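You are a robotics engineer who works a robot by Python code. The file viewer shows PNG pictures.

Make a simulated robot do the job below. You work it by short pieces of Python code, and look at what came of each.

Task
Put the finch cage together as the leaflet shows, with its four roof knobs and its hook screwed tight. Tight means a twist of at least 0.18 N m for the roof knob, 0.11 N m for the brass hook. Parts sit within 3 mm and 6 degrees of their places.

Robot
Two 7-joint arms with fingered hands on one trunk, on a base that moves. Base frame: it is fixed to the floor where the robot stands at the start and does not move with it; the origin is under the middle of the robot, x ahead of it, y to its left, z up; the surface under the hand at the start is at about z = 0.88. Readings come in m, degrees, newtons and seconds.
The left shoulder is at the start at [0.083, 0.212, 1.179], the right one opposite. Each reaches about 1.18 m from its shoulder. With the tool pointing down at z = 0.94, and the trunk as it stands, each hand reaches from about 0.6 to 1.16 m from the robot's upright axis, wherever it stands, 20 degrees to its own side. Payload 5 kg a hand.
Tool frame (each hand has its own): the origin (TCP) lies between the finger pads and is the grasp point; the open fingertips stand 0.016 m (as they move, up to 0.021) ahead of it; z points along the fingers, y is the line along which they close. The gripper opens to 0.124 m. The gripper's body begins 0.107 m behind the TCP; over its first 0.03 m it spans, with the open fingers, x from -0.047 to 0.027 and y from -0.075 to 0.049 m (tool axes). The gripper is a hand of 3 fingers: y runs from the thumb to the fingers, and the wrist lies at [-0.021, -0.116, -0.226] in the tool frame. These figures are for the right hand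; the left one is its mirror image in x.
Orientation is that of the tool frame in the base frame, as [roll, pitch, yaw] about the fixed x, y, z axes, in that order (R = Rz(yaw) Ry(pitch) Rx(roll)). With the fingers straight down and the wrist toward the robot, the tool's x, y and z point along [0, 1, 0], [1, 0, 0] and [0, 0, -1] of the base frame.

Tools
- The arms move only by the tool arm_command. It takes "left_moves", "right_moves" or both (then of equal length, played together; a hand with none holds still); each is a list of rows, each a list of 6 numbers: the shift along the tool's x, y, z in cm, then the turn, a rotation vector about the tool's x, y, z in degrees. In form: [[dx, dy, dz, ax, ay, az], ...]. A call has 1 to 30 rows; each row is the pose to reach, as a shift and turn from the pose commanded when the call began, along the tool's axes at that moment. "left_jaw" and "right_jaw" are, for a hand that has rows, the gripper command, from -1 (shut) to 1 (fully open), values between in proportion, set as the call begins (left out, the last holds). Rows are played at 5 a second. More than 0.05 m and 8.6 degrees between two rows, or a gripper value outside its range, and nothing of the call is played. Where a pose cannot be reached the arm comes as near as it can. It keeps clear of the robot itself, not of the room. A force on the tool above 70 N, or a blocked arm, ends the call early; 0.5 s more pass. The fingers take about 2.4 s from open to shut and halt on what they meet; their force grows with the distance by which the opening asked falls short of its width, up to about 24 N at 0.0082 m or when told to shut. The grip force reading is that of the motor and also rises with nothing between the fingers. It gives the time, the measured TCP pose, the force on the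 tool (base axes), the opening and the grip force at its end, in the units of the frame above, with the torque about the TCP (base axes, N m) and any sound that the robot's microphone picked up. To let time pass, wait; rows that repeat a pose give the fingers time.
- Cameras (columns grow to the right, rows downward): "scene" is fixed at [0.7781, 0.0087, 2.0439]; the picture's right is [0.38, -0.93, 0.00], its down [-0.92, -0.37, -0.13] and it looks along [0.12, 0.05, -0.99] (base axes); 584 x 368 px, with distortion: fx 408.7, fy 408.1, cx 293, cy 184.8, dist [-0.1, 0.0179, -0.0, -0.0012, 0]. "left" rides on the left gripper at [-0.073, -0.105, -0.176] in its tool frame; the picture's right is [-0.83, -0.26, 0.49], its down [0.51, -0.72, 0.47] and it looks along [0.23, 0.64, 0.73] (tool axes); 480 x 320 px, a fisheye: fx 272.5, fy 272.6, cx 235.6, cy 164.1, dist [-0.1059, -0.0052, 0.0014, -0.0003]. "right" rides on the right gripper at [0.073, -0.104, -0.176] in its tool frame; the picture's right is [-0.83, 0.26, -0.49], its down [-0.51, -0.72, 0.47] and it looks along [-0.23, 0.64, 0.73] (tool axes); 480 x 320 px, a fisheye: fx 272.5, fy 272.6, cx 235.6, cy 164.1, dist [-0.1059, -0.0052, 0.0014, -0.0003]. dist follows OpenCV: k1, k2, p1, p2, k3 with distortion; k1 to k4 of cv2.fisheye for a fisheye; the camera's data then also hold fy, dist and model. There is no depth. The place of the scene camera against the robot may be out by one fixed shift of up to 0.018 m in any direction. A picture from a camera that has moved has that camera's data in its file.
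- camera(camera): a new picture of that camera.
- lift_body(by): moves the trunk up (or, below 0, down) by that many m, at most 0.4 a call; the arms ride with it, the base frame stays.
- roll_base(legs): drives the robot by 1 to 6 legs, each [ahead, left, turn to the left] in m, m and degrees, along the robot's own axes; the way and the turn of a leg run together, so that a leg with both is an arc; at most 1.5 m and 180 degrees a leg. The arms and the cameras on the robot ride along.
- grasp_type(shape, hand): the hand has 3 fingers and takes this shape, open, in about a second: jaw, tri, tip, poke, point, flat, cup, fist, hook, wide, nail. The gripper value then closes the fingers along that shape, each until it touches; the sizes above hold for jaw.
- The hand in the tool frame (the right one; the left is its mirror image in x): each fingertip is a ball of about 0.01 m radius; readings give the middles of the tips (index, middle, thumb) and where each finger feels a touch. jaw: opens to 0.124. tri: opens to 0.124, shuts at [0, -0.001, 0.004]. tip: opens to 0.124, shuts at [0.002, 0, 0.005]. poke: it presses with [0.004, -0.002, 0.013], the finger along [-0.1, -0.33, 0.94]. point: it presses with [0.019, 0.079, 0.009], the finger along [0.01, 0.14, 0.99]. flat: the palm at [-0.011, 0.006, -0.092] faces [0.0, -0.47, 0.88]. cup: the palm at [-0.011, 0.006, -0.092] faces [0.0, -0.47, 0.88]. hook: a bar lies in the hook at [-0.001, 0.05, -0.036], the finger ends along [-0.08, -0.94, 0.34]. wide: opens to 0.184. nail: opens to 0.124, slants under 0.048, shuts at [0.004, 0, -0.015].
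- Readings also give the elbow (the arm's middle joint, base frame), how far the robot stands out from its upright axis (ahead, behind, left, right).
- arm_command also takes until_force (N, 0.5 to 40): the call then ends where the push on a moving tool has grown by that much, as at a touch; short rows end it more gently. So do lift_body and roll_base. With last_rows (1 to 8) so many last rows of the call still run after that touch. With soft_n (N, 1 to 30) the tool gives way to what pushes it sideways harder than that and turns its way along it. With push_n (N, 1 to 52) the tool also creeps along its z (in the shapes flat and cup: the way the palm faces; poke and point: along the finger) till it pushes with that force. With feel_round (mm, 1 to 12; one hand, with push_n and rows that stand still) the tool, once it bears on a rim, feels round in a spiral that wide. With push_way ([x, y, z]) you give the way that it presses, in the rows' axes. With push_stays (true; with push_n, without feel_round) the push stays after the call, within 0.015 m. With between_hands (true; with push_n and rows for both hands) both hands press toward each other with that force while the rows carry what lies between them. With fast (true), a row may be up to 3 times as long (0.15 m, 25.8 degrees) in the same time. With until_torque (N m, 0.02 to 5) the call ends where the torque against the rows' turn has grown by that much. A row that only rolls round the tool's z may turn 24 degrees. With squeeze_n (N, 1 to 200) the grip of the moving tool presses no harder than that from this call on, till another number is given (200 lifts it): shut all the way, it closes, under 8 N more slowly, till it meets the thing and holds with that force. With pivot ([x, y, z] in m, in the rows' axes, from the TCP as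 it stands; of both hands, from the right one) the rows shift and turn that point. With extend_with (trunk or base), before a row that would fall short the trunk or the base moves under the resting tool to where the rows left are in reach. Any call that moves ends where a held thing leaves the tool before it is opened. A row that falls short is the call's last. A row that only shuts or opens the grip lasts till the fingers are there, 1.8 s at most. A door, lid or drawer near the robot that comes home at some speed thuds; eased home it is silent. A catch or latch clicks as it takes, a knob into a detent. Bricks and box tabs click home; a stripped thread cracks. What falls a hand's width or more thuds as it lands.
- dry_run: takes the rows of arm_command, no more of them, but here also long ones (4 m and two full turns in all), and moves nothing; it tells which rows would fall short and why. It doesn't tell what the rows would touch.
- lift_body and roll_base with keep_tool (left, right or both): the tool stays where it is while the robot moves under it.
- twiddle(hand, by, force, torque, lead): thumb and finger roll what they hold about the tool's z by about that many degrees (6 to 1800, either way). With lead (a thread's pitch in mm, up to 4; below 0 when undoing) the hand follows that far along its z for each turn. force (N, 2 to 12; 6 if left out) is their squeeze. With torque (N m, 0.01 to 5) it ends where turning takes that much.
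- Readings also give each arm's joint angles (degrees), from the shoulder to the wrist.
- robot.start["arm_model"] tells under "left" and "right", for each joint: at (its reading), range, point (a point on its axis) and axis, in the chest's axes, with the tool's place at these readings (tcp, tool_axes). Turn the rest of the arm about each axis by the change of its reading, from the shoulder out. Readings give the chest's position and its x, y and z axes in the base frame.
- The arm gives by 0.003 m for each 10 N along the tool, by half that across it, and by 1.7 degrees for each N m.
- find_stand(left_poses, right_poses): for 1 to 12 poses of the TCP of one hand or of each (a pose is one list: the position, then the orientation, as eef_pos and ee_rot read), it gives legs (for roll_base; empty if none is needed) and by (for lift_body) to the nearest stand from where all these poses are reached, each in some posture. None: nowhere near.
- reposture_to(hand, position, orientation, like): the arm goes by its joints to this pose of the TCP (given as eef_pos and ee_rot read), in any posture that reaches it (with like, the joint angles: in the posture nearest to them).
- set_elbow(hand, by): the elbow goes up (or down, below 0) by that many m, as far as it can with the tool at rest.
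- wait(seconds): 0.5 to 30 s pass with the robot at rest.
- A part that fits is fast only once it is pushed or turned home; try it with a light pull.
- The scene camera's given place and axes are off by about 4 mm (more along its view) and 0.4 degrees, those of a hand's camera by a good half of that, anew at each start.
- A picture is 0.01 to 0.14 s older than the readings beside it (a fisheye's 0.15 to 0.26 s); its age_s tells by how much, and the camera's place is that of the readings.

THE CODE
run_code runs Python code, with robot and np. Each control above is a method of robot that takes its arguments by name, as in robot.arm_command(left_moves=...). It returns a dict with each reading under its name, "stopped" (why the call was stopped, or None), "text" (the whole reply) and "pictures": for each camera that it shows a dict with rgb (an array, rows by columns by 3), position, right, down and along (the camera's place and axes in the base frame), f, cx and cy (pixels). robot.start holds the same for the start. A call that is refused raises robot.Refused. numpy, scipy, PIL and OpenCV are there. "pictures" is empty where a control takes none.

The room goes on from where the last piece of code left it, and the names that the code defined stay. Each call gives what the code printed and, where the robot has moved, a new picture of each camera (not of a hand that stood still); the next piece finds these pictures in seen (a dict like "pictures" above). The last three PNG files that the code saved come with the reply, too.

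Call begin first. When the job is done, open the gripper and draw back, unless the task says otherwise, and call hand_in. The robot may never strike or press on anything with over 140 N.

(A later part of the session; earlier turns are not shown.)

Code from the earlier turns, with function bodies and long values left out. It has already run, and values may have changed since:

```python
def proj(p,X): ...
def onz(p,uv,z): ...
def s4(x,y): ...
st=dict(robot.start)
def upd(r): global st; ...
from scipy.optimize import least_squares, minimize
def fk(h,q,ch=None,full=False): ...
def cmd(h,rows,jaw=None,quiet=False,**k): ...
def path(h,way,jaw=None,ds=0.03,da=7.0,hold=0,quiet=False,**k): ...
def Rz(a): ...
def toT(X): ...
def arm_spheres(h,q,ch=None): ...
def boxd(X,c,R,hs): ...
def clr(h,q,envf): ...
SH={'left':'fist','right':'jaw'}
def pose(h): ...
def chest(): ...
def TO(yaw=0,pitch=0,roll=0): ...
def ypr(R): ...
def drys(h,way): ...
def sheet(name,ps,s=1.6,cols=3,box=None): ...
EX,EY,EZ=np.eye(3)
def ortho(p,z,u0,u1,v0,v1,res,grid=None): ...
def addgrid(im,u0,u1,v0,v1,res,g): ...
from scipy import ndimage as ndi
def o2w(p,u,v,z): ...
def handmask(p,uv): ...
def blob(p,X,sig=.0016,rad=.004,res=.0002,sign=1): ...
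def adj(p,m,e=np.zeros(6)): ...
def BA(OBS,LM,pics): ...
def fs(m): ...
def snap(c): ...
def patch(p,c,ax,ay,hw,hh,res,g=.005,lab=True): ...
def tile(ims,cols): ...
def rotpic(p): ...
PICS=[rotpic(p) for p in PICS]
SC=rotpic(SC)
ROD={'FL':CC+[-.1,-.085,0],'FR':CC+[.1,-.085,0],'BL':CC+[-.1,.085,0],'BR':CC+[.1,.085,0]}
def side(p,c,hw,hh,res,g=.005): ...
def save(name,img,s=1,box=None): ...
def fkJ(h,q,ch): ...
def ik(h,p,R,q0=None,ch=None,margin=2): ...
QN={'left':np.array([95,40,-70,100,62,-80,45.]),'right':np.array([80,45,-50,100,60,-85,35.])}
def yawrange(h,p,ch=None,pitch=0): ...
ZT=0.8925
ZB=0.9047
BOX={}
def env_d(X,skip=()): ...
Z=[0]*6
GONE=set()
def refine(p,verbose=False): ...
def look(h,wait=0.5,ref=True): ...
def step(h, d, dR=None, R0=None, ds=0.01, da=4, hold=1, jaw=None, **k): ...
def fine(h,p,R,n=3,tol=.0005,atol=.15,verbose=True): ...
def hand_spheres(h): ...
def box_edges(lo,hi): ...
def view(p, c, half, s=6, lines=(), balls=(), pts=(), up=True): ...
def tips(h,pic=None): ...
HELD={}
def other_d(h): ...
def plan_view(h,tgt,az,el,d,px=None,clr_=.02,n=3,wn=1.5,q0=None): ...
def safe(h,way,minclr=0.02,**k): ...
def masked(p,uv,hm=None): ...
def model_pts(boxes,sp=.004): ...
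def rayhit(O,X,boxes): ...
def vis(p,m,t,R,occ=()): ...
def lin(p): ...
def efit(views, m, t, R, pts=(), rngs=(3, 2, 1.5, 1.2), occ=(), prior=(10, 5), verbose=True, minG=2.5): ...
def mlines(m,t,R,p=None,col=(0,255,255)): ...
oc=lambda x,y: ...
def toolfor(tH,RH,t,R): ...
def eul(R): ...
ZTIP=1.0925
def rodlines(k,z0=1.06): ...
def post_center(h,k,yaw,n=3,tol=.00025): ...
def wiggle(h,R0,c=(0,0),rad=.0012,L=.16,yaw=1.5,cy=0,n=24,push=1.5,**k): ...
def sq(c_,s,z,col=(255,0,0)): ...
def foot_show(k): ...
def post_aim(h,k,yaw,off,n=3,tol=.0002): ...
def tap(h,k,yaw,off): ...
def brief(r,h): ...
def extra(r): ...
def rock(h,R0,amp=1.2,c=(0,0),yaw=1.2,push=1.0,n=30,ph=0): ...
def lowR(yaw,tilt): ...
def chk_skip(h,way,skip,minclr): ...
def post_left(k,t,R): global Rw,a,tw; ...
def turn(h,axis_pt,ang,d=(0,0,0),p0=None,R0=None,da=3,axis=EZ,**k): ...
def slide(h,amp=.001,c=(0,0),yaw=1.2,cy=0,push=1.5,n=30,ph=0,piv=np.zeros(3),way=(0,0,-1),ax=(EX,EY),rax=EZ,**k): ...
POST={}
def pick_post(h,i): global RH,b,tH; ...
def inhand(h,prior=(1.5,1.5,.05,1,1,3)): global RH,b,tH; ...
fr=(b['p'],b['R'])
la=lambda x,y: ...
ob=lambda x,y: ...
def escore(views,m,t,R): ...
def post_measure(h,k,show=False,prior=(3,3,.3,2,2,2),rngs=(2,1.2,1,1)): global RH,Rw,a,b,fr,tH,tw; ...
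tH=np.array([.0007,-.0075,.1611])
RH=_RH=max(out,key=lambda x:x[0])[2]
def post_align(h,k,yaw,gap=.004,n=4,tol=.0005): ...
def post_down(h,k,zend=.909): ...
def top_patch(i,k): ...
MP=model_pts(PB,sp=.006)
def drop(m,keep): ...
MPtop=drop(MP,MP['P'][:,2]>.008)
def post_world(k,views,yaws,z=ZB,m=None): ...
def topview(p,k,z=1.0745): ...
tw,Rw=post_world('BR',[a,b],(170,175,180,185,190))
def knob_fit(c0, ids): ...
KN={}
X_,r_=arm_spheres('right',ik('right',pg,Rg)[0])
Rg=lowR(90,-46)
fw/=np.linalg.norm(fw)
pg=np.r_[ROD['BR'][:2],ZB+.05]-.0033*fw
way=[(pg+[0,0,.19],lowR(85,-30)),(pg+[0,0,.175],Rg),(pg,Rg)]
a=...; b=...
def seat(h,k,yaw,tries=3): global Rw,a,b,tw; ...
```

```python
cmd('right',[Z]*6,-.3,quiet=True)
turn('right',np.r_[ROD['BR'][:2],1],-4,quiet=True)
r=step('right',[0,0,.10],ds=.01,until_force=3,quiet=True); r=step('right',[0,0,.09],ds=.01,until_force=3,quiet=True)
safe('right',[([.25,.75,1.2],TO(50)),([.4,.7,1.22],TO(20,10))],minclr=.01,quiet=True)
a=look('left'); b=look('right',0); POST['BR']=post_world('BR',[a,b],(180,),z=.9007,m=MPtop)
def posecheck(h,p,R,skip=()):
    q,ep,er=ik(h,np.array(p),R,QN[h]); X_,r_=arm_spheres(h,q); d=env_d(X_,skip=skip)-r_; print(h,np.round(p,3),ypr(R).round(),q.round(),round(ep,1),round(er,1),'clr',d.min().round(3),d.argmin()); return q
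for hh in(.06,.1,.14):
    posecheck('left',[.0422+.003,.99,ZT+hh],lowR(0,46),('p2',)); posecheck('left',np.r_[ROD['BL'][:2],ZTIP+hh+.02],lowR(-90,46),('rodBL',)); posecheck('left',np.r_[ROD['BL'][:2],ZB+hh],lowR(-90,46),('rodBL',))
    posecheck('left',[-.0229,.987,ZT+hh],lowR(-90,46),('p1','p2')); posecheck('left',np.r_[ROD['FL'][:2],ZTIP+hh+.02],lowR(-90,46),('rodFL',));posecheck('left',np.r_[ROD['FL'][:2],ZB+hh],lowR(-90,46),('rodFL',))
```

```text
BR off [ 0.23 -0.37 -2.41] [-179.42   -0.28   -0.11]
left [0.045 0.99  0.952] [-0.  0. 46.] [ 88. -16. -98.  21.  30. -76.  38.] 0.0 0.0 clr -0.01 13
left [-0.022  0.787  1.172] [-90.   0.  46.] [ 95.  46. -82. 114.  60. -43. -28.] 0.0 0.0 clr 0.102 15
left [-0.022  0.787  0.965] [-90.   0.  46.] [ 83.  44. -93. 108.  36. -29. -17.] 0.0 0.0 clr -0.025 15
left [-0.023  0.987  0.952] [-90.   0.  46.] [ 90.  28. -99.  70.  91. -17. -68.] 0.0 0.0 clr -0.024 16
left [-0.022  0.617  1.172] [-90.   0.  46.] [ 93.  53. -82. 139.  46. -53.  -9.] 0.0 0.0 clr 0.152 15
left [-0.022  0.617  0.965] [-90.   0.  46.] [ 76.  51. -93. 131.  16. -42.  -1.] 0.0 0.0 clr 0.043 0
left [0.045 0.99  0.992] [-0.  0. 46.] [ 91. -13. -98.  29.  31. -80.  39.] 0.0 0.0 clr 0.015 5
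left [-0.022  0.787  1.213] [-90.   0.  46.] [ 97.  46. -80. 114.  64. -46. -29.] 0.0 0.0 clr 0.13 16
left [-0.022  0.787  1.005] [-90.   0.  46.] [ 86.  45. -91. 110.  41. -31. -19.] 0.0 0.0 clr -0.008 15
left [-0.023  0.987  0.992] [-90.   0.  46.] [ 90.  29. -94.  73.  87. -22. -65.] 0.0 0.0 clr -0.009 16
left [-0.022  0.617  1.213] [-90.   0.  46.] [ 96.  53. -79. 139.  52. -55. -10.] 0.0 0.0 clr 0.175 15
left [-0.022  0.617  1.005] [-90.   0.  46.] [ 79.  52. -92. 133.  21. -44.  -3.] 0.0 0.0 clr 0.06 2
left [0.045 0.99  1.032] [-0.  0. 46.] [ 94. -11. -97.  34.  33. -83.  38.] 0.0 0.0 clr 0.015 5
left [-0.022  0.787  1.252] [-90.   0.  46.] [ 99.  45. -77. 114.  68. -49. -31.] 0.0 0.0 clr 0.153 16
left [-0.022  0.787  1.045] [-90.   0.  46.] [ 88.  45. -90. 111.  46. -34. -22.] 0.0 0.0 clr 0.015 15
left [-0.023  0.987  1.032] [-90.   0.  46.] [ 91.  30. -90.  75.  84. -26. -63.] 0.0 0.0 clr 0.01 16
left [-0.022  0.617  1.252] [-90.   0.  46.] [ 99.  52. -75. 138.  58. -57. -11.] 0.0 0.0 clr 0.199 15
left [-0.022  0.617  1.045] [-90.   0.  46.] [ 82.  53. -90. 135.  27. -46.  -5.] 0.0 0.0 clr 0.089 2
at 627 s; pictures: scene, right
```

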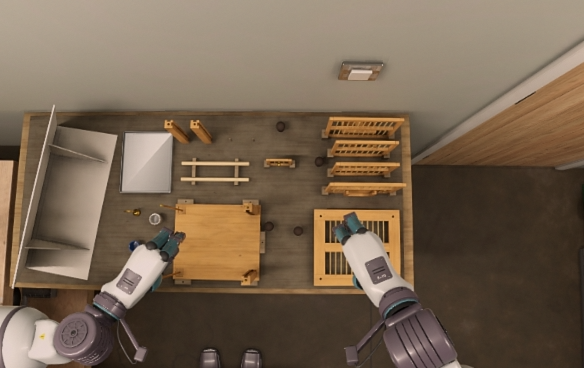

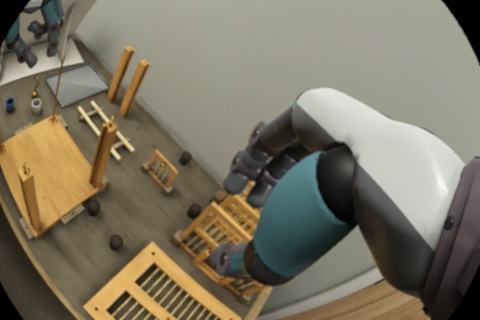

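```python
def posecheck(h,p,R,skip=(),du=0,dv=0,q0=None):
    c_=chest(); ch=(c_[0]+[du,dv,0],c_[1])
    q,ep,er=ik(h,np.array(p),R,QN[h] if q0 is None else q0,ch); X_,r_=arm_spheres(h,q,ch); d=env_d(X_,skip=skip)-r_; print(h,np.round(p,3),ypr(R).round(),q.round(),round(ep,1),round(er,1),'clr',d.min().round(3),d.argmin()); return q
for du in(.1,.15):
  for hh in(.07,):
    print(du); posecheck('left',[.0422+.003,.99,ZT+hh],lowR(0,46),('p2',),du); posecheck('left',np.r_[ROD['BL'][:2],ZB+hh],lowR(-90,46),('rodBL',),du)
    posecheck('left',[-.0229,.987,ZT+hh],lowR(-90,46),('p1','p2'),du); posecheck('left',np.r_[ROD['FL'][:2],ZTIP+hh+.02],lowR(-90,46),('rodFL',),du)
    posecheck('right',[-.0229+.003,.99,ZT+hh],lowR(0,46),('p1','p2'),du); posecheck('right',np.r_[ROD['FL'][:2],ZB+hh],lowR(0,46),('rodFL',),du)
    posecheck('left',[-.13,.92,.9],TO(-90),(),du); posecheck('right',[.4675,1.009,1.05],TO(0),('back',),du)
```

```text
0.1
left [0.045 0.99  0.962] [-0.  0. 46.] [ 90.   1. -97.  46.  29. -82.  42.] 0.0 0.0 clr 0.002 13
left [-0.022  0.787  0.975] [-90.   0.  46.] [ 85.  54. -94. 109.  50. -22. -31.] 0.0 0.0 clr 0.008 15
left [-0.023  0.987  0.962] [-90.   0.  46.] [ 85.  36. -87.  72. 100. -24. -85.] 0.0 0.0 clr -0.02 17
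left [-0.022  0.617  1.182] [-90.   0.  46.] [ 91.  68. -78. 140.  59. -45. -23.] 0.0 0.0 clr 0.174 0
right [-0.02   0.99   0.962] [-0.  0. 46.] [ 67.  10. -48.  57.  58. -40.  41.] 0.0 0.0 clr -0.042 13
right [-0.022  0.617  0.975] [-0.  0. 46.] [ 41.  31. -54. 123.  22. -57.  85.] 0.0 0.0 clr 0.035 0
left [-0.13  0.92  0.9 ] [-90.   0.   0.] [ 81.  24. -67.  35. 105. -78. -88.] 0.0 0.0 clr -0.035 14
right [0.468 1.009 1.05 ] [-0.  0.  0.] [ 79.  37. -53.  60.  52. -64.  17.] 0.0 0.0 clr -0.004 5
0.15
left [0.045 0.99  0.962] [-0.  0. 46.] [ 90.   7. -97.  52.  28. -82.  42.] 0.1 0.0 clr 0.002 13
left [-0.022  0.787  0.975] [-90.   0.  46.] [ 87.  58. -96. 108.  60. -19. -42.] 0.0 0.0 clr 0.02 2
left [-0.023  0.987  0.962] [-90.   0.  46.] [ 82.  39. -82.  71. 104. -27. -93.] 0.0 0.0 clr -0.01 17
left [-0.022  0.617  1.182] [-90.   0.  46.] [ 90.  75. -77. 139.  67. -40. -33.] 0.0 0.0 clr 0.174 0
right [-0.02   0.99   0.962] [-0.  0. 46.] [ 68.   6. -49.  54.  55. -38.  43.] 0.0 0.0 clr -0.04 13
right [-0.022  0.617  0.975] [-0.  0. 46.] [ 43.  25. -57. 120.  18. -60.  87.] 0.0 0.0 clr 0.035 0
left [-0.13  0.92  0.9 ] [-90.   0.   0.] [ 82.  25. -67.  30. 106. -81. -93.] 0.1 0.0 clr -0.032 12
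right [0.468 1.009 1.05 ] [-0.  0.  0.] [ 79.  35. -54.  63.  49. -65.  22.] 0.0 0.0 clr -0.004 5
at 627 s; pictures: none, as the robot has not moved
```

```python
safe('left',[([0,.72,1.24],TO(-20,15))],quiet=True,minclr=.01)
r=upd(robot.roll_base(legs=[[0,-0.15,0]])); print(r['stopped'],r['robot x, y, heading'],chest()[0],extra(r))
r=upd(robot.grasp_type(shape='tri',hand='left')); SH['left']='tri'; cmd('left',[Z]*5,-.35,quiet=True)
hh=.10; Rg=lowR(0,48); fw=np.array([-1.,0,0]); pg=np.array([.0422,.9901,ZT+hh])-.0034*fw
way=[([.12,.9,1.22],lowR(0,30)),(pg+[.045,0,.10],Rg),(pg+[.045,0,0],Rg)]
r=safe('left',way,minclr=.008,ds=.02,da=5)
if r is not None:
    b=fine('left',pg+[.045,0,0],Rg,n=1)
    save('a.png',view(b,pg,.06,6,mlines(MP,np.array([.0422,.9901,ZT]),np.eye(3),b),tips('left',b)))
```

```text
None [0.1082, -0.1185, 21.2] [0.1524 0.0647 1.3589] 
t=639.5 stop=None l p=[0.0912 0.9892 0.9938] ypr=[-0.05 -0.07 48.  ] F=[-0.5  0.7  0.1] T=[-0.01  0.01  0.  ] w=0.0395 g=0.0 
   clr plan (np.float64(0.015), 5) now (np.float64(0.016), 5) q [96.8, 0.7, -110.9, 48.1, 41.3, -80.8, 45.4]
fine left pic238 it1 err [ 0.19 -1.23  0.48] [0.05 0.05 0.04] lm 0
at 641 s; pictures: scene, right, left, a.png
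```

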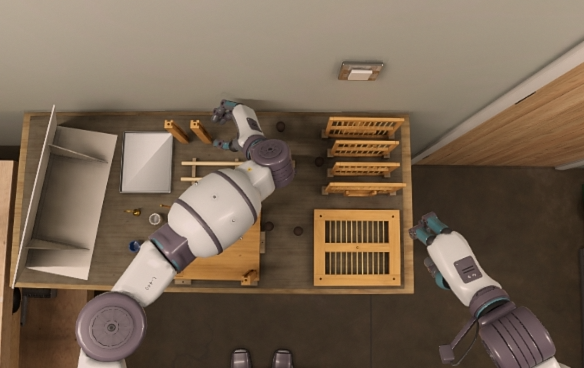

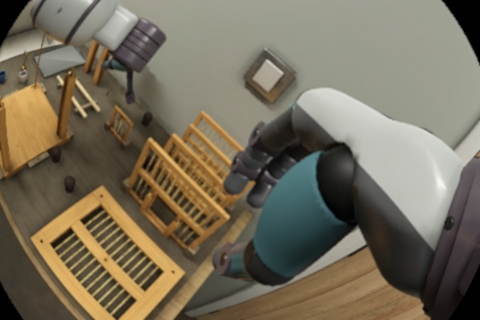

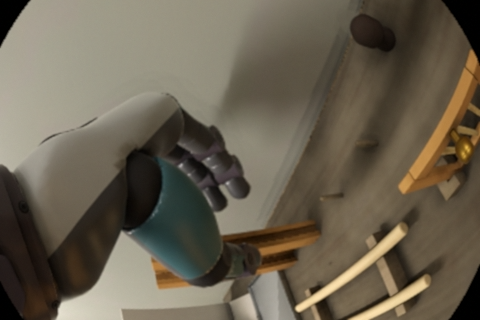

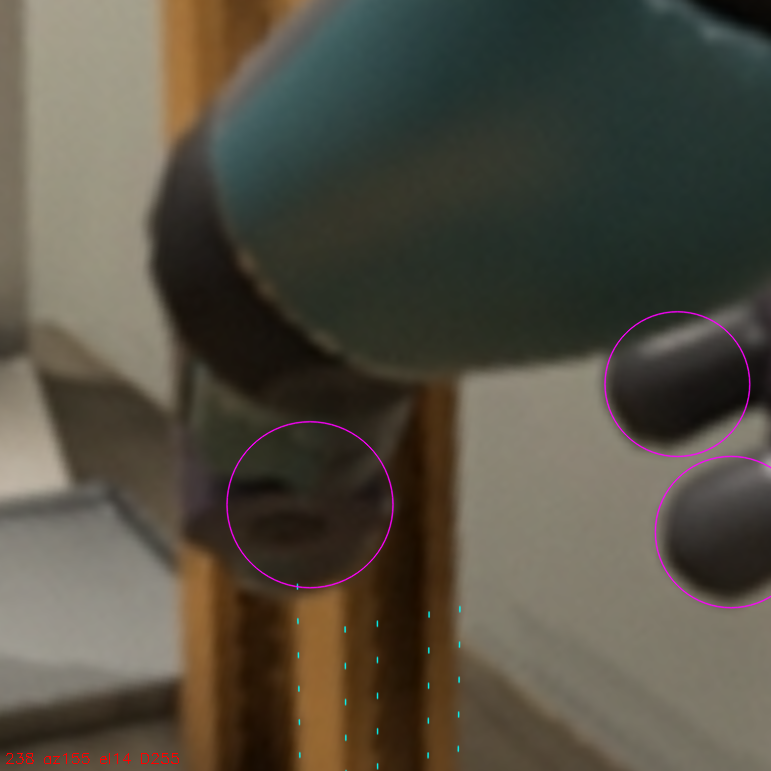

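```python
def grab_post(h,k,foot,pg,Rg,dist):
    global tH,RH,b
    fw=Rg[:,2]*[1,1,0]; fw/=np.linalg.norm(fw)
    r=step(h,(pg-b['p']-dist*fw)*.6+dist*fw,ds=.004,until_force=2.5,quiet=True)
    if r['stopped']: return False
    cmd(h,[Z]*10,-1,squeeze_n=5,quiet=True); r=cmd(h,[Z]*3,-1,squeeze_n=11); GONE.add(k); BOX.pop(k)
    b=look(h); tH,RH=b['R'].T@(foot-b['p']),b['R'].T
    r=step(h,[0,0,.04],ds=.004); HELD[h]=(np.array([tH+RH[:,2]*z for z in np.arange(0.005,.17,.015)]),np.full(11,.015))
    b=look(h); tH,RH=efit([(b,(b['p'],b['R']))],MP,tH,RH,prior=(1,1,1,1,1,1),rngs=(2.5,1.5,1)); t_,R_=b['p']+b['R']@tH,b['R']@RH; print(tH,eul(R_))
    save('a.png',view(b,t_+[0,0,.06],(.04,.075),5,mlines(MP,t_,R_,b),tips(h,b)))
    return True
print(grab_post('left','p2',np.array([.0422,.9901,ZT]),pg,Rg,.045))
```

```text
t=648.1 stop=None l p=[0.046  0.9915 0.9946] ypr=[-0.15 -0.07 48.  ] F=[ 0.4 -0.4  0.2] T=[0.02 0.02 0.02] w=0.0162 g=11.0 left_mean force: [0.3, 0.02, -0.01] | left_touch: [[-0.0121, 0.0108, 0.005], [0.0114, 0.0105, 0.0047], [0.0008, -0.0089, 0.0033]] | right_mean force: [-0.12, 0.26, 0.0]
t=650.9 stop=None l p=[0.0445 0.991  1.0326] ypr=[-0.19  0.07 47.9 ] F=[-0.1 -0.1 -0.8] T=[ 0.    0.01 -0.03] w=0.0157 g=10.8 left_touch: [[-0.0113, 0.0115, 0.0045], [0.0116, 0.0113, 0.0045], [-0.0004, -0.0095, 0.0039]]
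efit n [78] med px 0.11 d [-0.16 -0.84 -1.23  1.88 -0.09 -0.59] sd [0.65 0.71 1.39 0.44 0.65 0.51]
[-0.0723 -0.0025  0.0685] [ 1.82 -0.71 -0.1 ]
True
at 651 s; pictures: scene, left, a.png
```

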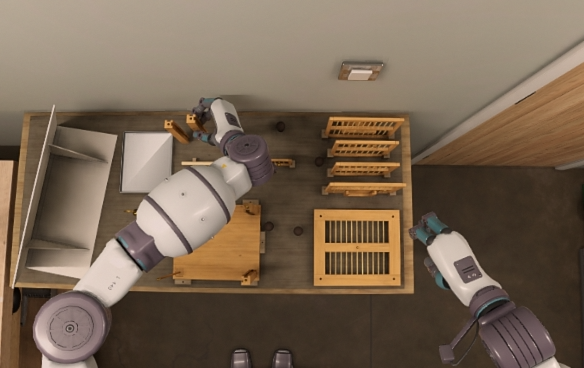

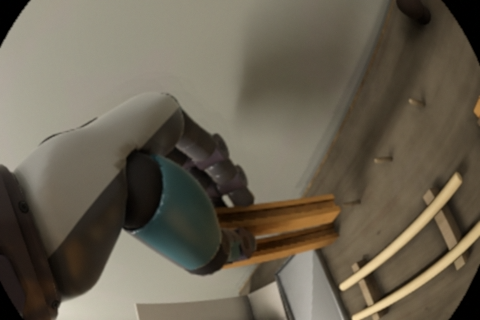

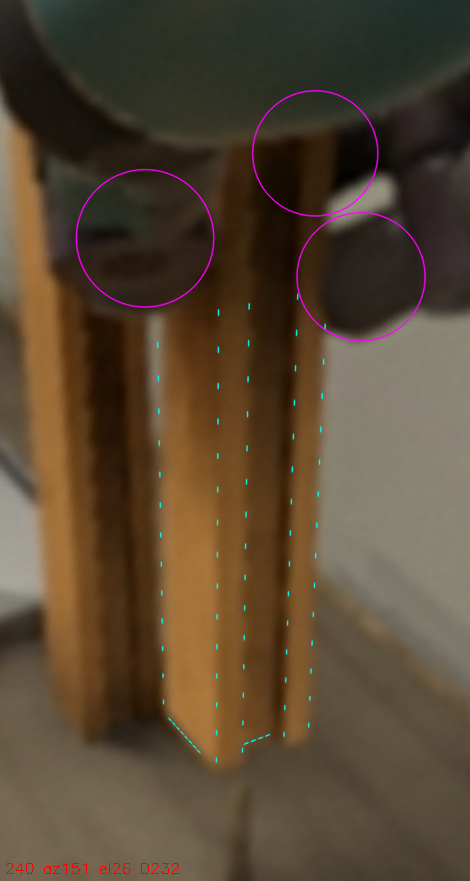

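```python
p,R=toolfor(tH,RH,np.r_[ROD['BL'][:2],ZTIP+.02],Rz(-90))
r=safe('left',[([.045,.988,1.12],Rg),([.045,.96,1.22],Rg),([.01,.87,1.225],lowR(-45,48)),(p,R)],minclr=0.008,ds=.025,da=6)
tipBL=ROD['BL']+[0,0,.19]
q0=ik('right',np.array([.1,.85,1.15]),TO(60,40),QN['right'])[0]
qs={az:plan_view('right',tipBL,az,el,.24,clr_=.03,n=1,q0=q0,px=(110,150)) for az,el in((150,20),(170,20))}
```

```text
t=657.1 stop=None l p=[-0.0174  0.7845  1.2109] ypr=[-91.74   0.47  48.  ] F=[-0.2 -1.   0.6] T=[-0.01  0.04 -0.02] w=0.0157 g=11.1 left_touch: [[-0.0115, 0.0109, 0.005], [0.0119, 0.011, 0.0053], [0.0002, -0.0086, 0.0033]]
   clr plan (np.float64(0.016), 5) now (np.float64(0.098), 0) q [129.0, 58.8, -120.4, 114.9, 89.0, -20.2, -49.2]
Traceback (most recent call last):
  File "code37", line 17, in plan_view
    res=[view_ik(h,np.array(tgt,float),nn,d,px or {'left':(355,150),'right':(120,150)}[h],envf,qn+(rng.normal(0,25,7) if k else 0),clr=clr_,wn=wn,wq=.001) for k in range(n)]
         ~~~~~~~^^^^^^^^^^^^^^^^^^^^^^^^^^^^^^^^^^^^^^^^^^^^^^^^^^^^^^^^^^^^^^^^^^^^^^^^^^^^^^^^^^^^^^^^^^^^^^^^^^^^^^^^^^^^^^^^^^^^^^^^^^^^^^^^^^^^^^^^^^
  File "code8", line 30, in view_ik
    s=least_squares(f,q0,bounds=(lo,hi),max_nfev=100); q=s.x
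  File "code8", line 29, in f
    return np.r_[(w/dist-R@CAM[h][1]@rc)*2,(dist-d)*8,(-w/dist-n)*wn,np.minimum(envf(X)-r-clr,0)*40,(q-q0)*wq]
                                                                                ~~~~^^^
  File "code37", line 12, in <lambda>
    return lambda X: np.minimum(env_d(X),(np.linalg.norm(X[:,None]-Xo[None],axis=2)-ro).min(1))
                                          ~~~~~~~~~~~~~~~~~~~~~~~~~~~~~~~~~~~~~~~~~^~~
ValueError: operands could not be broadcast together with shapes (26,38) (37,)
at 657 s; pictures: scene, left
```

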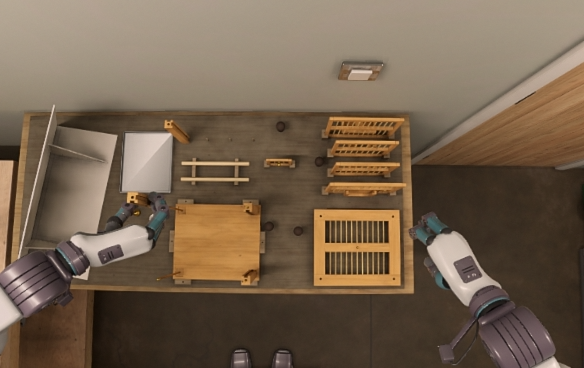

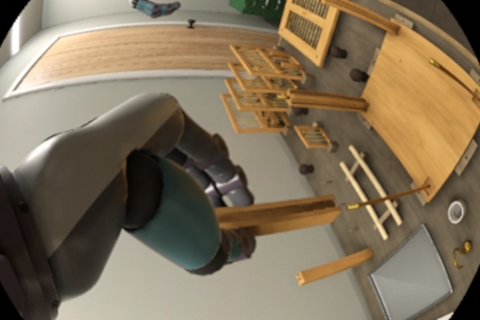

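```python
HELD['left']=(HELD['left'][0],np.full(len(HELD['left'][0]),.015))
qs={az:plan_view('right',tipBL,az,el,.24,clr_=.03,n=1,q0=q0,px=(110,150)) for az,el in((145,20),(165,22))}
```

```text
right 145 [ 60.  28. -48. 103.  43. -34.  -7.] 0.001 {'d': np.float64(0.24), 'obl': 0, 'px': array([110., 150.]), 'clr': np.float64(0.03), 'p': array([0.0716, 0.852 , 1.1478]), 'ypr': array([ 66.,  40., -25.])}
right 165 [ 68.  27. -53.  84.  88. -36. -23.] 0.0 {'d': np.float64(0.24), 'obl': 0, 'px': array([110., 150.]), 'clr': np.float64(0.036), 'p': array([0.0646, 0.8786, 1.0956]), 'ypr': array([53., 35., 10.])}
at 657 s; pictures: none, as the robot has not moved
```

```python
pv,Rv=fk('right',qs[145]); pv=pv+[.01,0,.008]
r=safe('right',[([.3,.8,1.24],TO(40,25,-10)),(pv+[.04,0,.03],Rv),(pv,Rv)],minclr=.015)
def post_measure(h,k,show=False,prior=(2,2,2,1.5,1.5,1.5),rngs=(2,1.2,1,1),m=None):
    global tH,RH,tw,Rw,a,b,fr
    o='left' if h=='right' else 'right'; m=m or MPuse
    a=look(o); b=look(h,0); fr=(b['p'],b['R']); vs_=[(a,fr),(b,fr)]
    c_=[efit(vs_,m,tH,RH,prior=prior,verbose=False,rngs=rg) for rg in(rngs,(1,1))]
    tH,RH=max(c_,key=lambda x:escore(vs_,m,*x)); tw,Rw=fr[0]+fr[1]@tH,fr[1]@RH
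    print('tH',tH,'foot-rod',((tw-np.r_[ROD[k][:2],ZTIP])*1000).round(2),'z',tw[2].round(4),eul(Rw),'lm',a['nlm'],b['nlm'])
    ax=[(tw,tw+.02*Rw[:,2],(255,255,0))]
    if show: save('a.png',tile([view(p_,tw,(.022,.03),10,mlines(m,tw,Rw,p_)+rodlines(k)+ax) for p_ in(a,b)],2))
MPuse=drop(MP,(MP['P'][:,2]<.075)|(MP['P'][:,2]>.13))
if r is not None:
    post_measure('left','BL'); ok=post_align('left','BL',-90); print(ok); post_measure('left','BL',True)
```

```text
t=661.5 stop=None r p=[0.0826 0.8497 1.1569] ypr=[ 66.34  39.94 -24.85] F=[ 0.5 -0.6 -0.7] T=[-0.05  0.03  0.01] w=0.0416 g=0.0 left_touch: [[-0.0119, 0.0103, 0.0051], [0.0131, 0.0112, 0.0044], [-0.0002, -0.0088, 0.0042]]
   clr plan (np.float64(0.037), 5) now (np.float64(0.037), 5) q [71.6, 36.0, -62.6, 104.0, 36.7, -26.1, 11.2]
tH [-0.0733 -0.0036  0.0695] foot-rod [ 0.66  0.77 17.46] z 1.11 [-91.16  -1.13  -0.3 ] lm 2 8
tH [-0.0744 -0.0042  0.0685] foot-rod [-0.44 -2.51  6.76] z 1.0993 [-92.25  -0.11  -1.35] lm 1 7
tH [-0.0746 -0.0045  0.068 ] foot-rod [ 0.91 -0.28  4.6 ] z 1.0971 [-90.19  -0.03  -0.12] lm 1 8
tH [-0.075  -0.0032  0.0689] foot-rod [-0.32  0.41  3.15] z 1.0957 [-88.84   0.51  -0.04] lm 1 8
tH [-0.0749 -0.0035  0.0681] foot-rod [ 0.68 -0.38  4.01] z 1.0965 [-89.49  -0.27  -0.23] lm 2 7
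False
tH [-0.0748 -0.0034  0.0683] foot-rod [ 0.78 -0.3   4.08] z 1.0966 [-89.31  -0.25  -0.2 ] lm 1 7
at 668 s; pictures: scene, right, left, a.png
```

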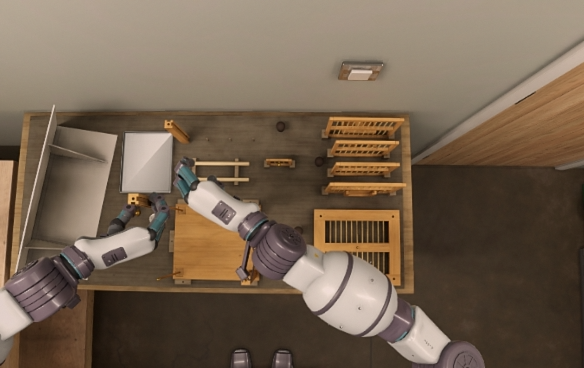

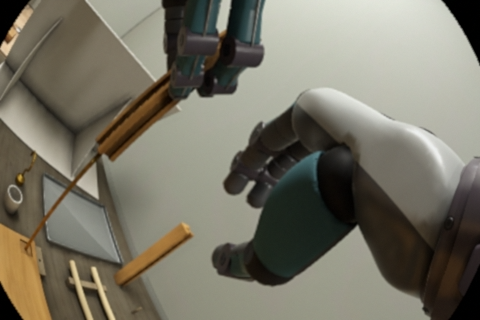

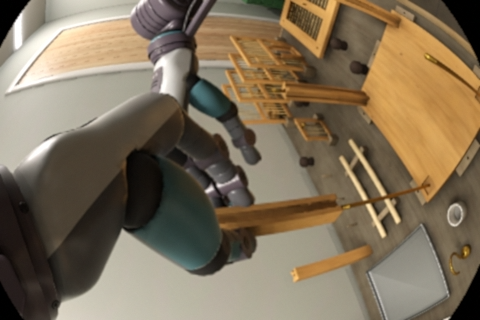

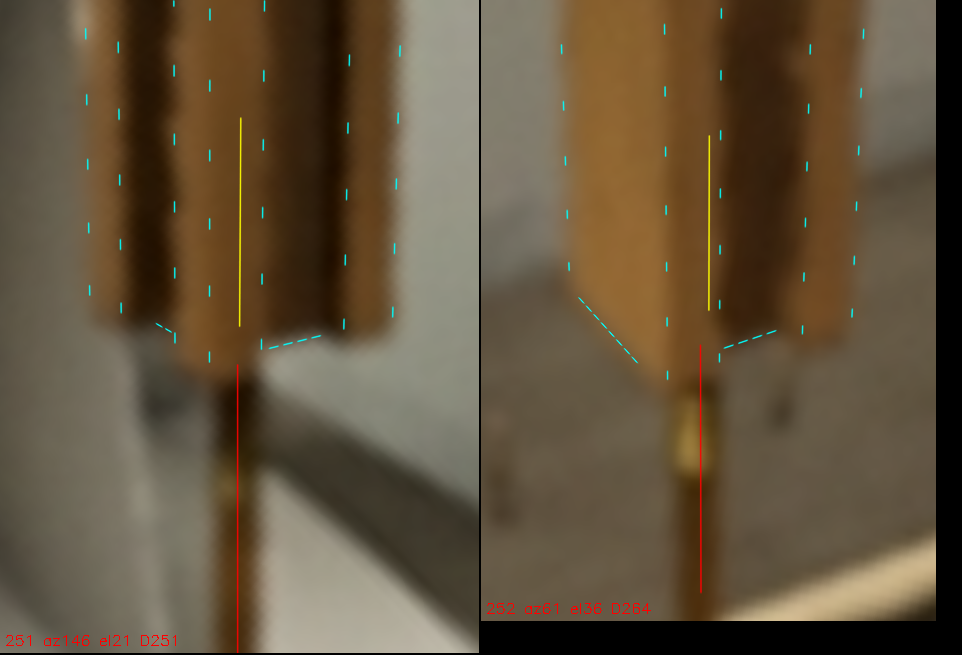

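```python
def rod_seen(k,pics,z0=1.05,z1=1.072):
    A=[];B=[]
    for p in pics:
        c=ROD[k][:2]; d=c-p['position'][:2]; d/=np.linalg.norm(d); a_=np.array([d[1],-d[0],0])
        xs=np.linspace(-.006,.006,61); zs=np.linspace(z0,z1,12); X=np.r_[c,0]+xs[None,:,None]*a_+zs[:,None,None]*EZ; g=proj(p,X)
        I=np.stack([ndi.map_coordinates(lin(p)[...,ch],[g[...,1],g[...,0]],order=3,mode='nearest') for ch in range(3)],-1)
        G=np.linalg.norm(I[:,4:]-I[:,:-4],axis=2); G=np.median(G/(G.max(1,keepdims=True)+3),0); x2=xs[2:-2]
        sc=[(np.interp(x-.0021,x2,G)*np.interp(x+.0021,x2,G),x) for x in np.linspace(-.003,.003,121)]
        A.append(a_[:2]); B.append(max(sc)[1])
    A=np.array(A+[[.05,0],[0,.05]]); B=np.array(B+[0,0]); return ROD[k][:2]+np.linalg.lstsq(A,B,rcond=None)[0]
def post_thread(h,k,n=4):
    for i in range(n):
        rs=rod_seen(k,[a,b]); e=tw[:2]-rs; print('rod seen',((rs-ROD[k][:2])*1000).round(2),'err',(e*1000).round(2))
        if np.linalg.norm(e)<.00055: break
        step(h,np.r_[-e*.85,ZTIP+.004-tw[2]],quiet=True); post_measure(h,k)
    else: return False
    r=step(h,np.r_[-e*.5,-.010],ds=.001,until_force=2); post_measure(h,k,True); return not r['stopped']
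print(post_thread('left','BL'))
```

```text
rod seen [-0.3   0.08] err [ 1.08 -0.37]
tH [-0.0748 -0.0036  0.0678] foot-rod [-0.13 -0.33  4.13] z 1.0966 [-89.46  -0.2   -0.21] lm 1 7
rod seen [-0.3   0.08] err [ 0.17 -0.41]
t=671.6 stop=None l p=[-0.0211  0.7856  1.1874] ypr=[-89.22   1.36  49.82] F=[-0.7 -0.1  0. ] T=[0.02 0.02 0.  ] w=0.0156 g=11.2 left_touch: [[-0.0119, 0.0094, 0.0041], [0.012, 0.0107, 0.0052], [-0.002, -0.0095, 0.0045]]
tH [-0.0749 -0.0036  0.068 ] foot-rod [-0.12  0.19 -5.76] z 1.0867 [-89.67  -0.14  -0.05] lm 1 7
True
at 672 s; pictures: scene, left, a.png
```

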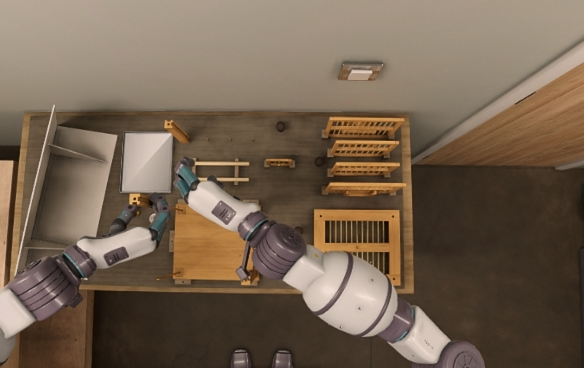

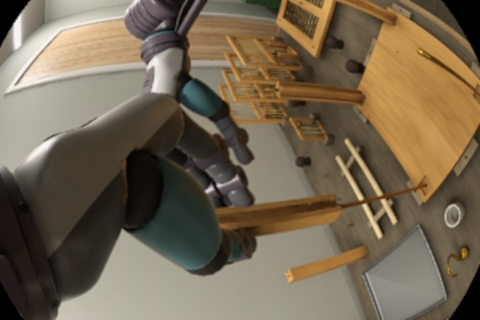

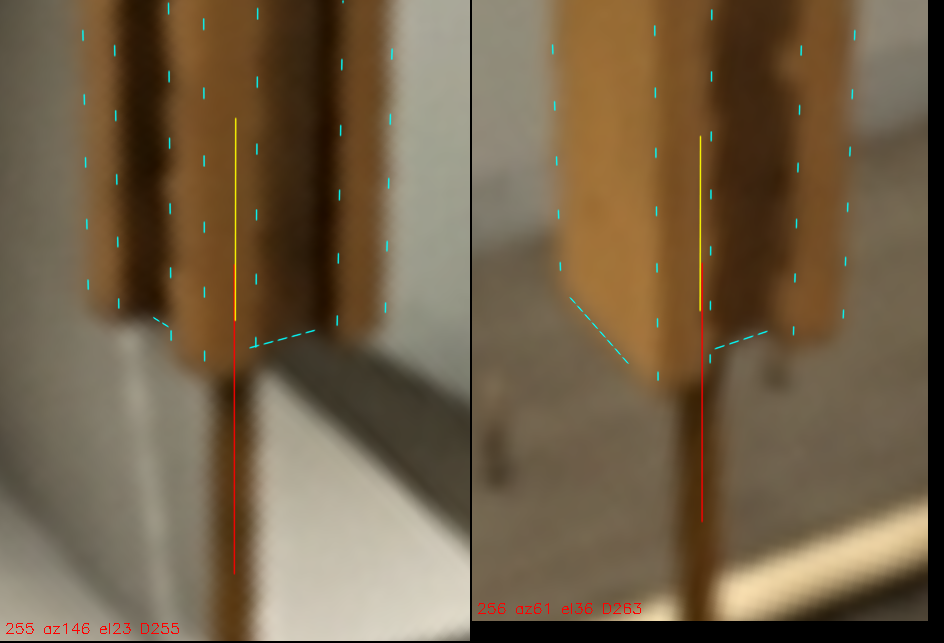

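```python
safe('right',[([.12,.82,1.17],TO(66,15,-15))],minclr=.015,quiet=True)
p0,R0=pose('left')
if chk_skip('left',[(p0-[0,0,.19],R0)],['rodBL'],.01):
    def post_down(h,k,zend=.908):
        while tw[2]>zend+.0015:
            dz=min(.06,tw[2]-zend); e=(ROD[k]-(tw+Rw@[0,0,.09]))[:2]*.6; e=np.clip(e,-.001,.001)
            r=step(h,np.r_[e,-dz],ds=.004,until_force=2.5,quiet=True); post_measure(h,k); print('  clr',clr(h,st[h+'_joint angles'],lambda X:env_d(X,skip=('rod'+k,))),toT(st[h+'_mean force']).round(1))
            if r['stopped']: return False
        return True
    print(post_down('left','BL'))
    save('a.png',tile([view(p_,tw,(.03,.03),10,mlines(MP,tw,Rw,p_)) for p_ in(a,b)],2))
```

```text
chk (np.float64(0.026), 7) 0.0
tH [-0.0741 -0.003   0.0686] foot-rod [ -0.1    0.97 -65.78] z 1.0267 [-90.07   0.12   0.09] lm 4 4
  clr (np.float64(0.093), 6) [-0.3  0.  -0.1]
tH [-0.0742 -0.0032  0.0691] foot-rod [   0.09    0.92 -125.49] z 0.967 [-89.32   0.23   0.35] lm 4 3
  clr (np.float64(0.053), 7) [-0.3 -0.5 -0.1]
tH [-0.0743 -0.0032  0.0685] foot-rod [   1.15   -0.1  -184.57] z 0.9079 [-90.05   0.18   0.04] lm 4 4
  clr (np.float64(0.026), 7) [-0.3  0.6 -0.6]
True
at 686 s; pictures: scene, right, left, a.png
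```

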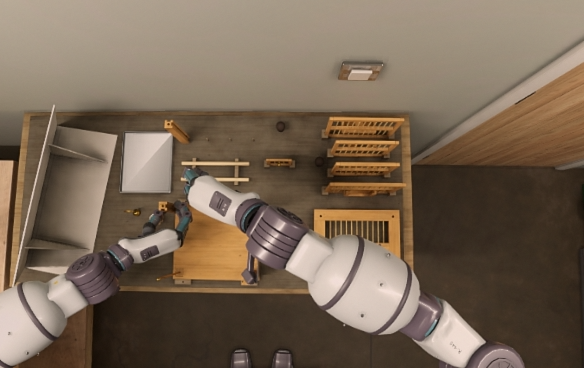

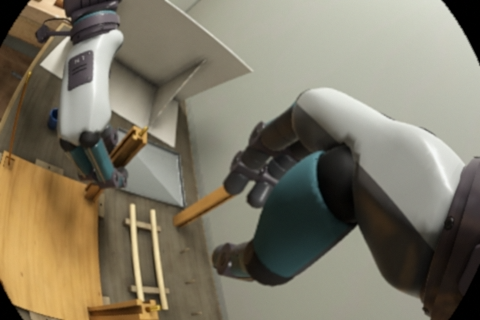

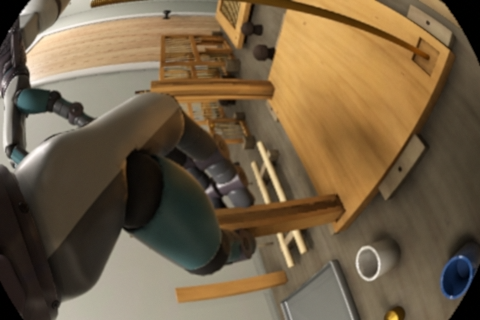

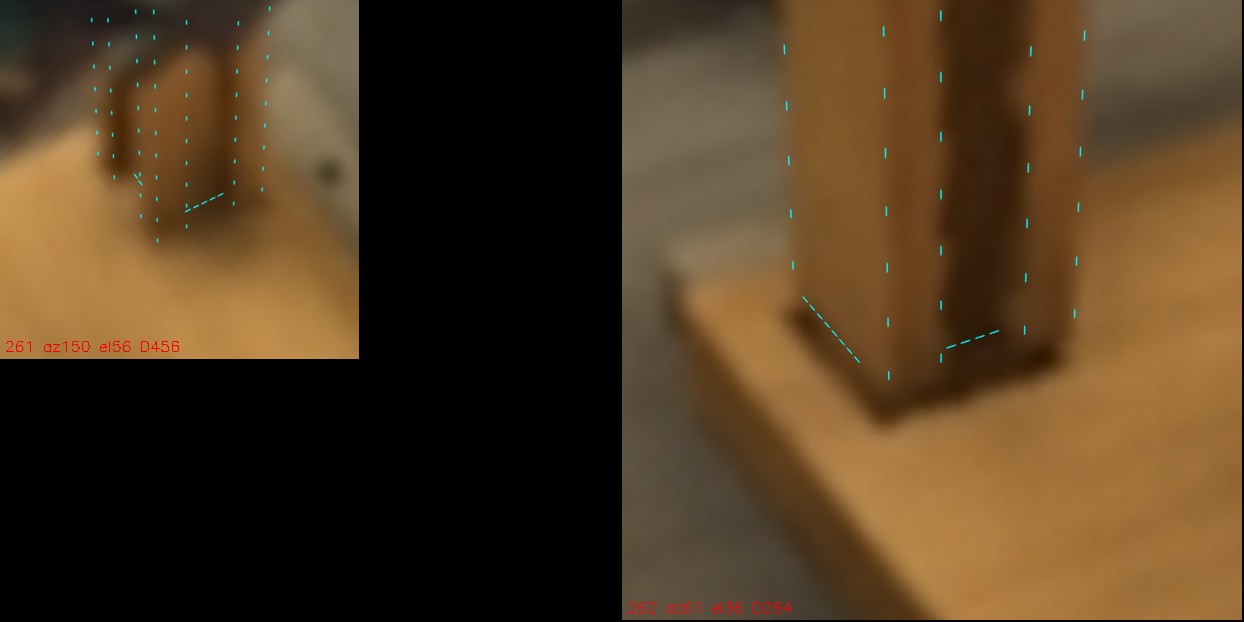

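```python
def seat2(h,k,tries=3,amp=.0011):
    global b
    zr=b['p'][2]-(tw[2]-ZB)   # hand height with the foot on the rim
    for i in range(tries):
        e=np.clip((ROD[k]-tw)[:2],-.0012,.0012)
        step(h,np.r_[e*.9,0],quiet=True)
        r=step(h,[0,0,-.009],ds=.0007,until_force=2,quiet=True); b=look(h); print('touch at',round((b['p'][2]-zr)*1000,1))
        if b['p'][2]>zr-.003:
            r=slide(h,piv=np.r_[(ROD[k]-b['p'])[:2],0],ph=i*2,yaw=1.5+.5*i,amp=amp,quiet=True); b=look(h)
        print('sunk',round((zr-b['p'][2])*1000,1),toT(st[h+'_mean force']).round(1))
        if b['p'][2]<zr-.003: return True
        step(h,[0,0,.003],quiet=True); post_measure(h,k)
    return False
print(seat2('left','BL'))
save('a.png',view(b,ROD['BL'],.03,10))
```

```text
t=688.2 stop=TOUCH row 7  l p=[-0.0207  0.7838  1.0073] ypr=[-89.22   1.36  49.82] F=[0.3 0.7 0.5] T=[-0.02  0.01  0.  ] w=0.0148 g=10.8 left_touch: [[-0.0119, 0.0092, 0.0043], [0.0123, 0.0094, 0.0053], [-0.0003, -0.0096, 0.0045]]
touch at 0.6
sunk 0.4 [-0.1 -0.  -0.5]
tH [-0.0742 -0.0032  0.0686] foot-rod [   0.39   -0.61 -184.48] z 0.908 [-91.05   0.11  -0.12] lm 3 3
t=699.3 stop=TOUCH row 6  l p=[-0.0221  0.7835  1.0073] ypr=[-89.52   1.36  49.72] F=[ 0.4 -0.5  0.9] T=[-0.    0.02 -0.03] w=0.0135 g=11.6 left_touch: [[-0.012, 0.0104, 0.0052], [0.012, 0.0101, 0.0052], [-0.0012, -0.0099, 0.0039]]
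touch at 0.3
sunk 3.8 [-1.4  0.3  0.2]
True
at 707 s; pictures: scene, left, a.png
```

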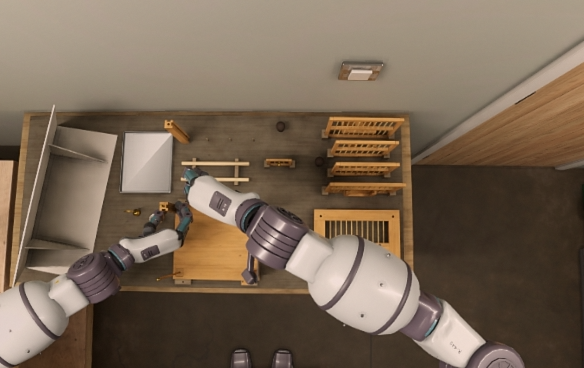

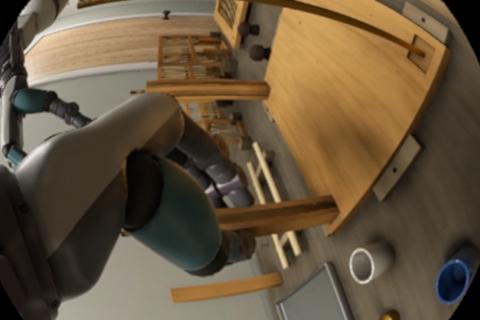

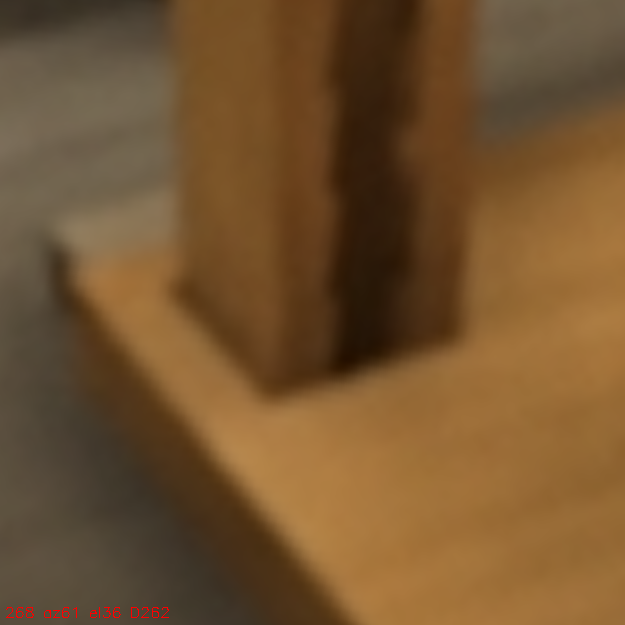

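```python
cmd('left',[Z]*6,-.3,quiet=True); HELD.pop('left'); BOX['rodBL']=(ROD['BL']+[-.01,-.01,0],ROD['BL']+[.01,.01,.188])
r=step('left',[0,0,.14],ds=.01,until_force=3,quiet=True)
safe('right',[([.3,.72,1.24],TO(40,15))],minclr=.015,quiet=True)
hh=.12; Rg=lowR(-90,48); fw=np.array([0,1.,0]); pg=np.array([-.0229,.990,ZT+hh])-.0034*fw
way=[([-.03,.8,1.2],Rg),(pg+[0,-.045,.16],Rg),(pg+[0,-.045,0],Rg)]
chk_skip('left',way+[(pg,Rg)],['p1'],.01)
r=safe('left',way,minclr=.008,ds=.02,da=5)
if r is not None:
    b=fine('left',pg+[0,-.045,0],Rg,n=1)
    save('a.png',view(b,pg,.06,6,mlines(MP,np.array([-.0229,.99,ZT]),np.eye(3),b),tips('left',b)))
```

```text
chk (np.float64(0.011), 7) 0.0
t=722.7 stop=None l p=[-0.0224  0.9414  1.0147] ypr=[-90.07   0.13  48.2 ] F=[ 0.9 -0.5 -0.9] T=[ 0.01 -0.01 -0.02] w=0.0431 g=0.1 
   clr plan (np.float64(0.011), 7) now (np.float64(0.01), 7) q [98.3, 45.3, -105.3, 84.7, 107.5, -14.5, -82.9]
fine left pic270 it1 err [-0.07 -0.12  0.28] [-0.26  0.04  0.08] lm 1
at 724 s; pictures: scene, right, left, a.png
```

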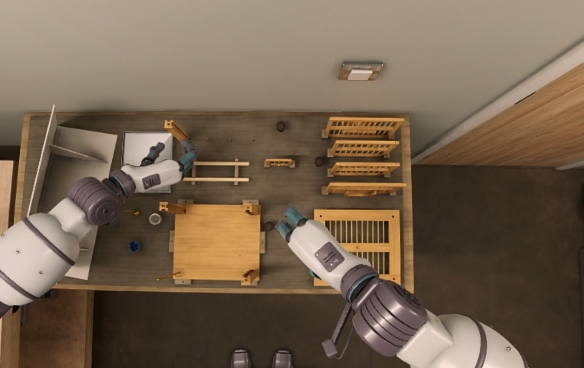

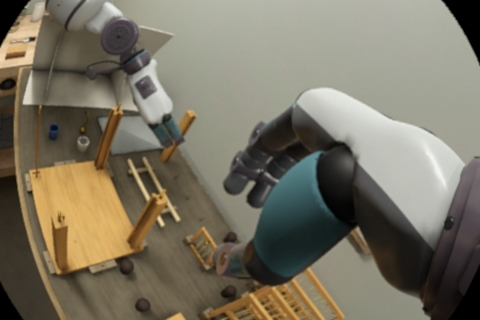

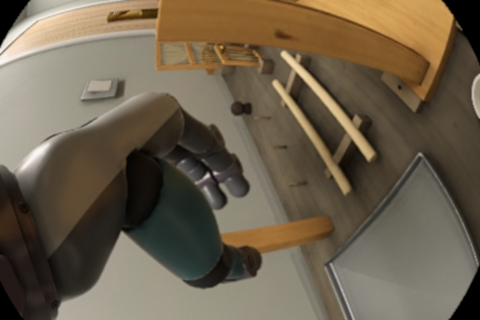

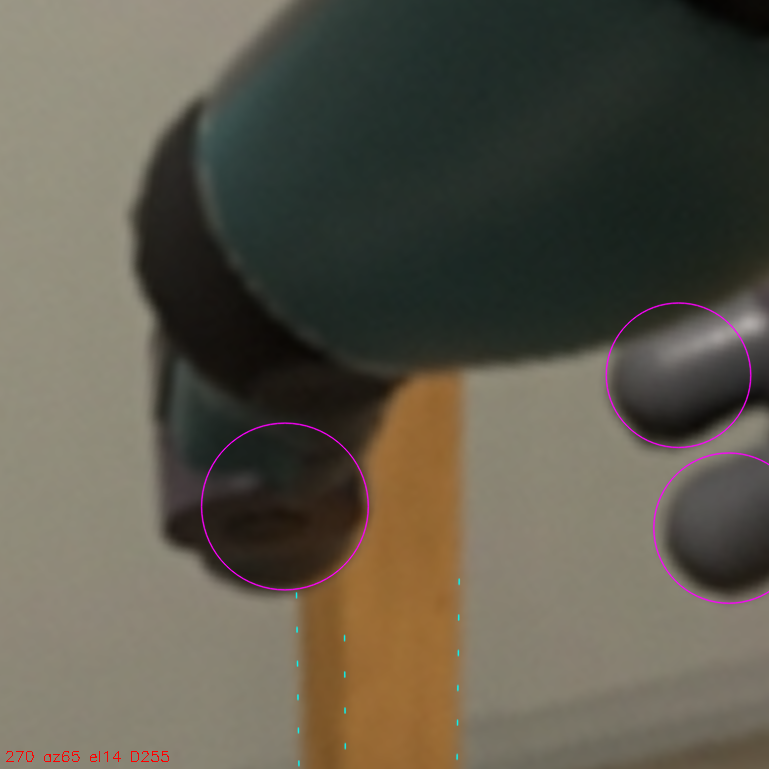

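```python
ok=grab_post('left','p1',np.array([-.0229,.99,ZT]),pg+[.0005,0,0],Rg,.045)
if ok:
    p,R=toolfor(tH,RH,np.r_[ROD['FL'][:2],ZTIP+.02],Rz(0)); print(p,ypr(R))
    r=safe('left',[([-.023,.985,1.15],Rg),([-.023,.96,1.245],Rg),([-.023,.7,1.245],Rg),(p,R)],minclr=0.008,ds=.025,da=6)
    tipFL=ROD['FL']+[0,0,.19]
    q0=ik('right',np.array([.1,.68,1.13]),TO(60,40),QN['right'])[0]
    qs={az:plan_view('right',tipFL,az,el,.24,clr_=.03,n=1,q0=q0,px=(110,150)) for az,el in((145,22),)}
```

```text
t=731.1 stop=None l p=[-0.0232  0.9867  1.0111] ypr=[-90.07   0.13  48.2 ] F=[ 0.3 -0.4 -0.6] T=[0.01 0.04 0.  ] w=0.0136 g=11.1 left_mean force: [-0.33, 0.04, 0.14] | left_touch: [[-0.0125, 0.0079, 0.005], [0.013, 0.0068, 0.0046], [-0.0002, -0.0114, 0.0043]] | right_mean force: [-0.2, 0.22, 0.1]
t=734.4 stop=None l p=[-0.0235  0.9871  1.052 ] ypr=[-90.02   0.    47.9 ] F=[0.2 0.2 0. ] T=[-0.03  0.   -0.01] w=0.0137 g=10.9 left_touch: [[-0.0122, 0.008, 0.0051], [0.013, 0.0069, 0.0046], [-0.0004, -0.0121, 0.0044]]
efit n [60] med px 0.09 d [ 1.37 -1.22  2.09 -0.33 -0.73 -0.86] sd [0.86 0.59 1.43 0.63 0.91 0.61]
[-0.086  -0.0002  0.0834] [ 0.33 -1.   -0.82]
[-0.0199  0.611   1.2321] [-90.39  -0.81  48.89]
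t=739.9 stop=None l p=[-0.0192  0.6092  1.2333] ypr=[-90.41  -1.05  49.21] F=[ 0.3 -0.6  0.1] T=[ 0.   -0.02 -0.02] w=0.0117 g=11.1 left_touch: [[-0.0127, 0.0084, 0.0049], [0.0122, 0.0069, 0.0052], [0.0007, -0.0117, 0.0039]]
   clr plan (np.float64(0.06), 1) now (np.float64(0.117), 0) q [125.0, 74.6, -108.9, 140.3, 67.0, -35.1, -27.7]
Traceback (most recent call last):
  File "code37", line 17, in plan_view
    res=[view_ik(h,np.array(tgt,float),nn,d,px or {'left':(355,150),'right':(120,150)}[h],envf,qn+(rng.normal(0,25,7) if k else 0),clr=clr_,wn=wn,wq=.001) for k in range(n)]
         ~~~~~~~^^^^^^^^^^^^^^^^^^^^^^^^^^^^^^^^^^^^^^^^^^^^^^^^^^^^^^^^^^^^^^^^^^^^^^^^^^^^^^^^^^^^^^^^^^^^^^^^^^^^^^^^^^^^^^^^^^^^^^^^^^^^^^^^^^^^^^^^^^
  File "code8", line 30, in view_ik
    s=least_squares(f,q0,bounds=(lo,hi),max_nfev=100); q=s.x
  File "code8", line 29, in f
    return np.r_[(w/dist-R@CAM[h][1]@rc)*2,(dist-d)*8,(-w/dist-n)*wn,np.minimum(envf(X)-r-clr,0)*40,(q-q0)*wq]
                                                                                ~~~~^^^
  File "code37", line 12, in <lambda>
    return lambda X: np.minimum(env_d(X),(np.linalg.norm(X[:,None]-Xo[None],axis=2)-ro).min(1))
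                                          ~~~~~~~~~~~~~~~~~~~~~~~~~~~~~~~~~~~~~~~~~^~~
ValueError: operands could not be broadcast together with shapes (26,38) (37,)
at 740 s; pictures: scene, left, a.png
```

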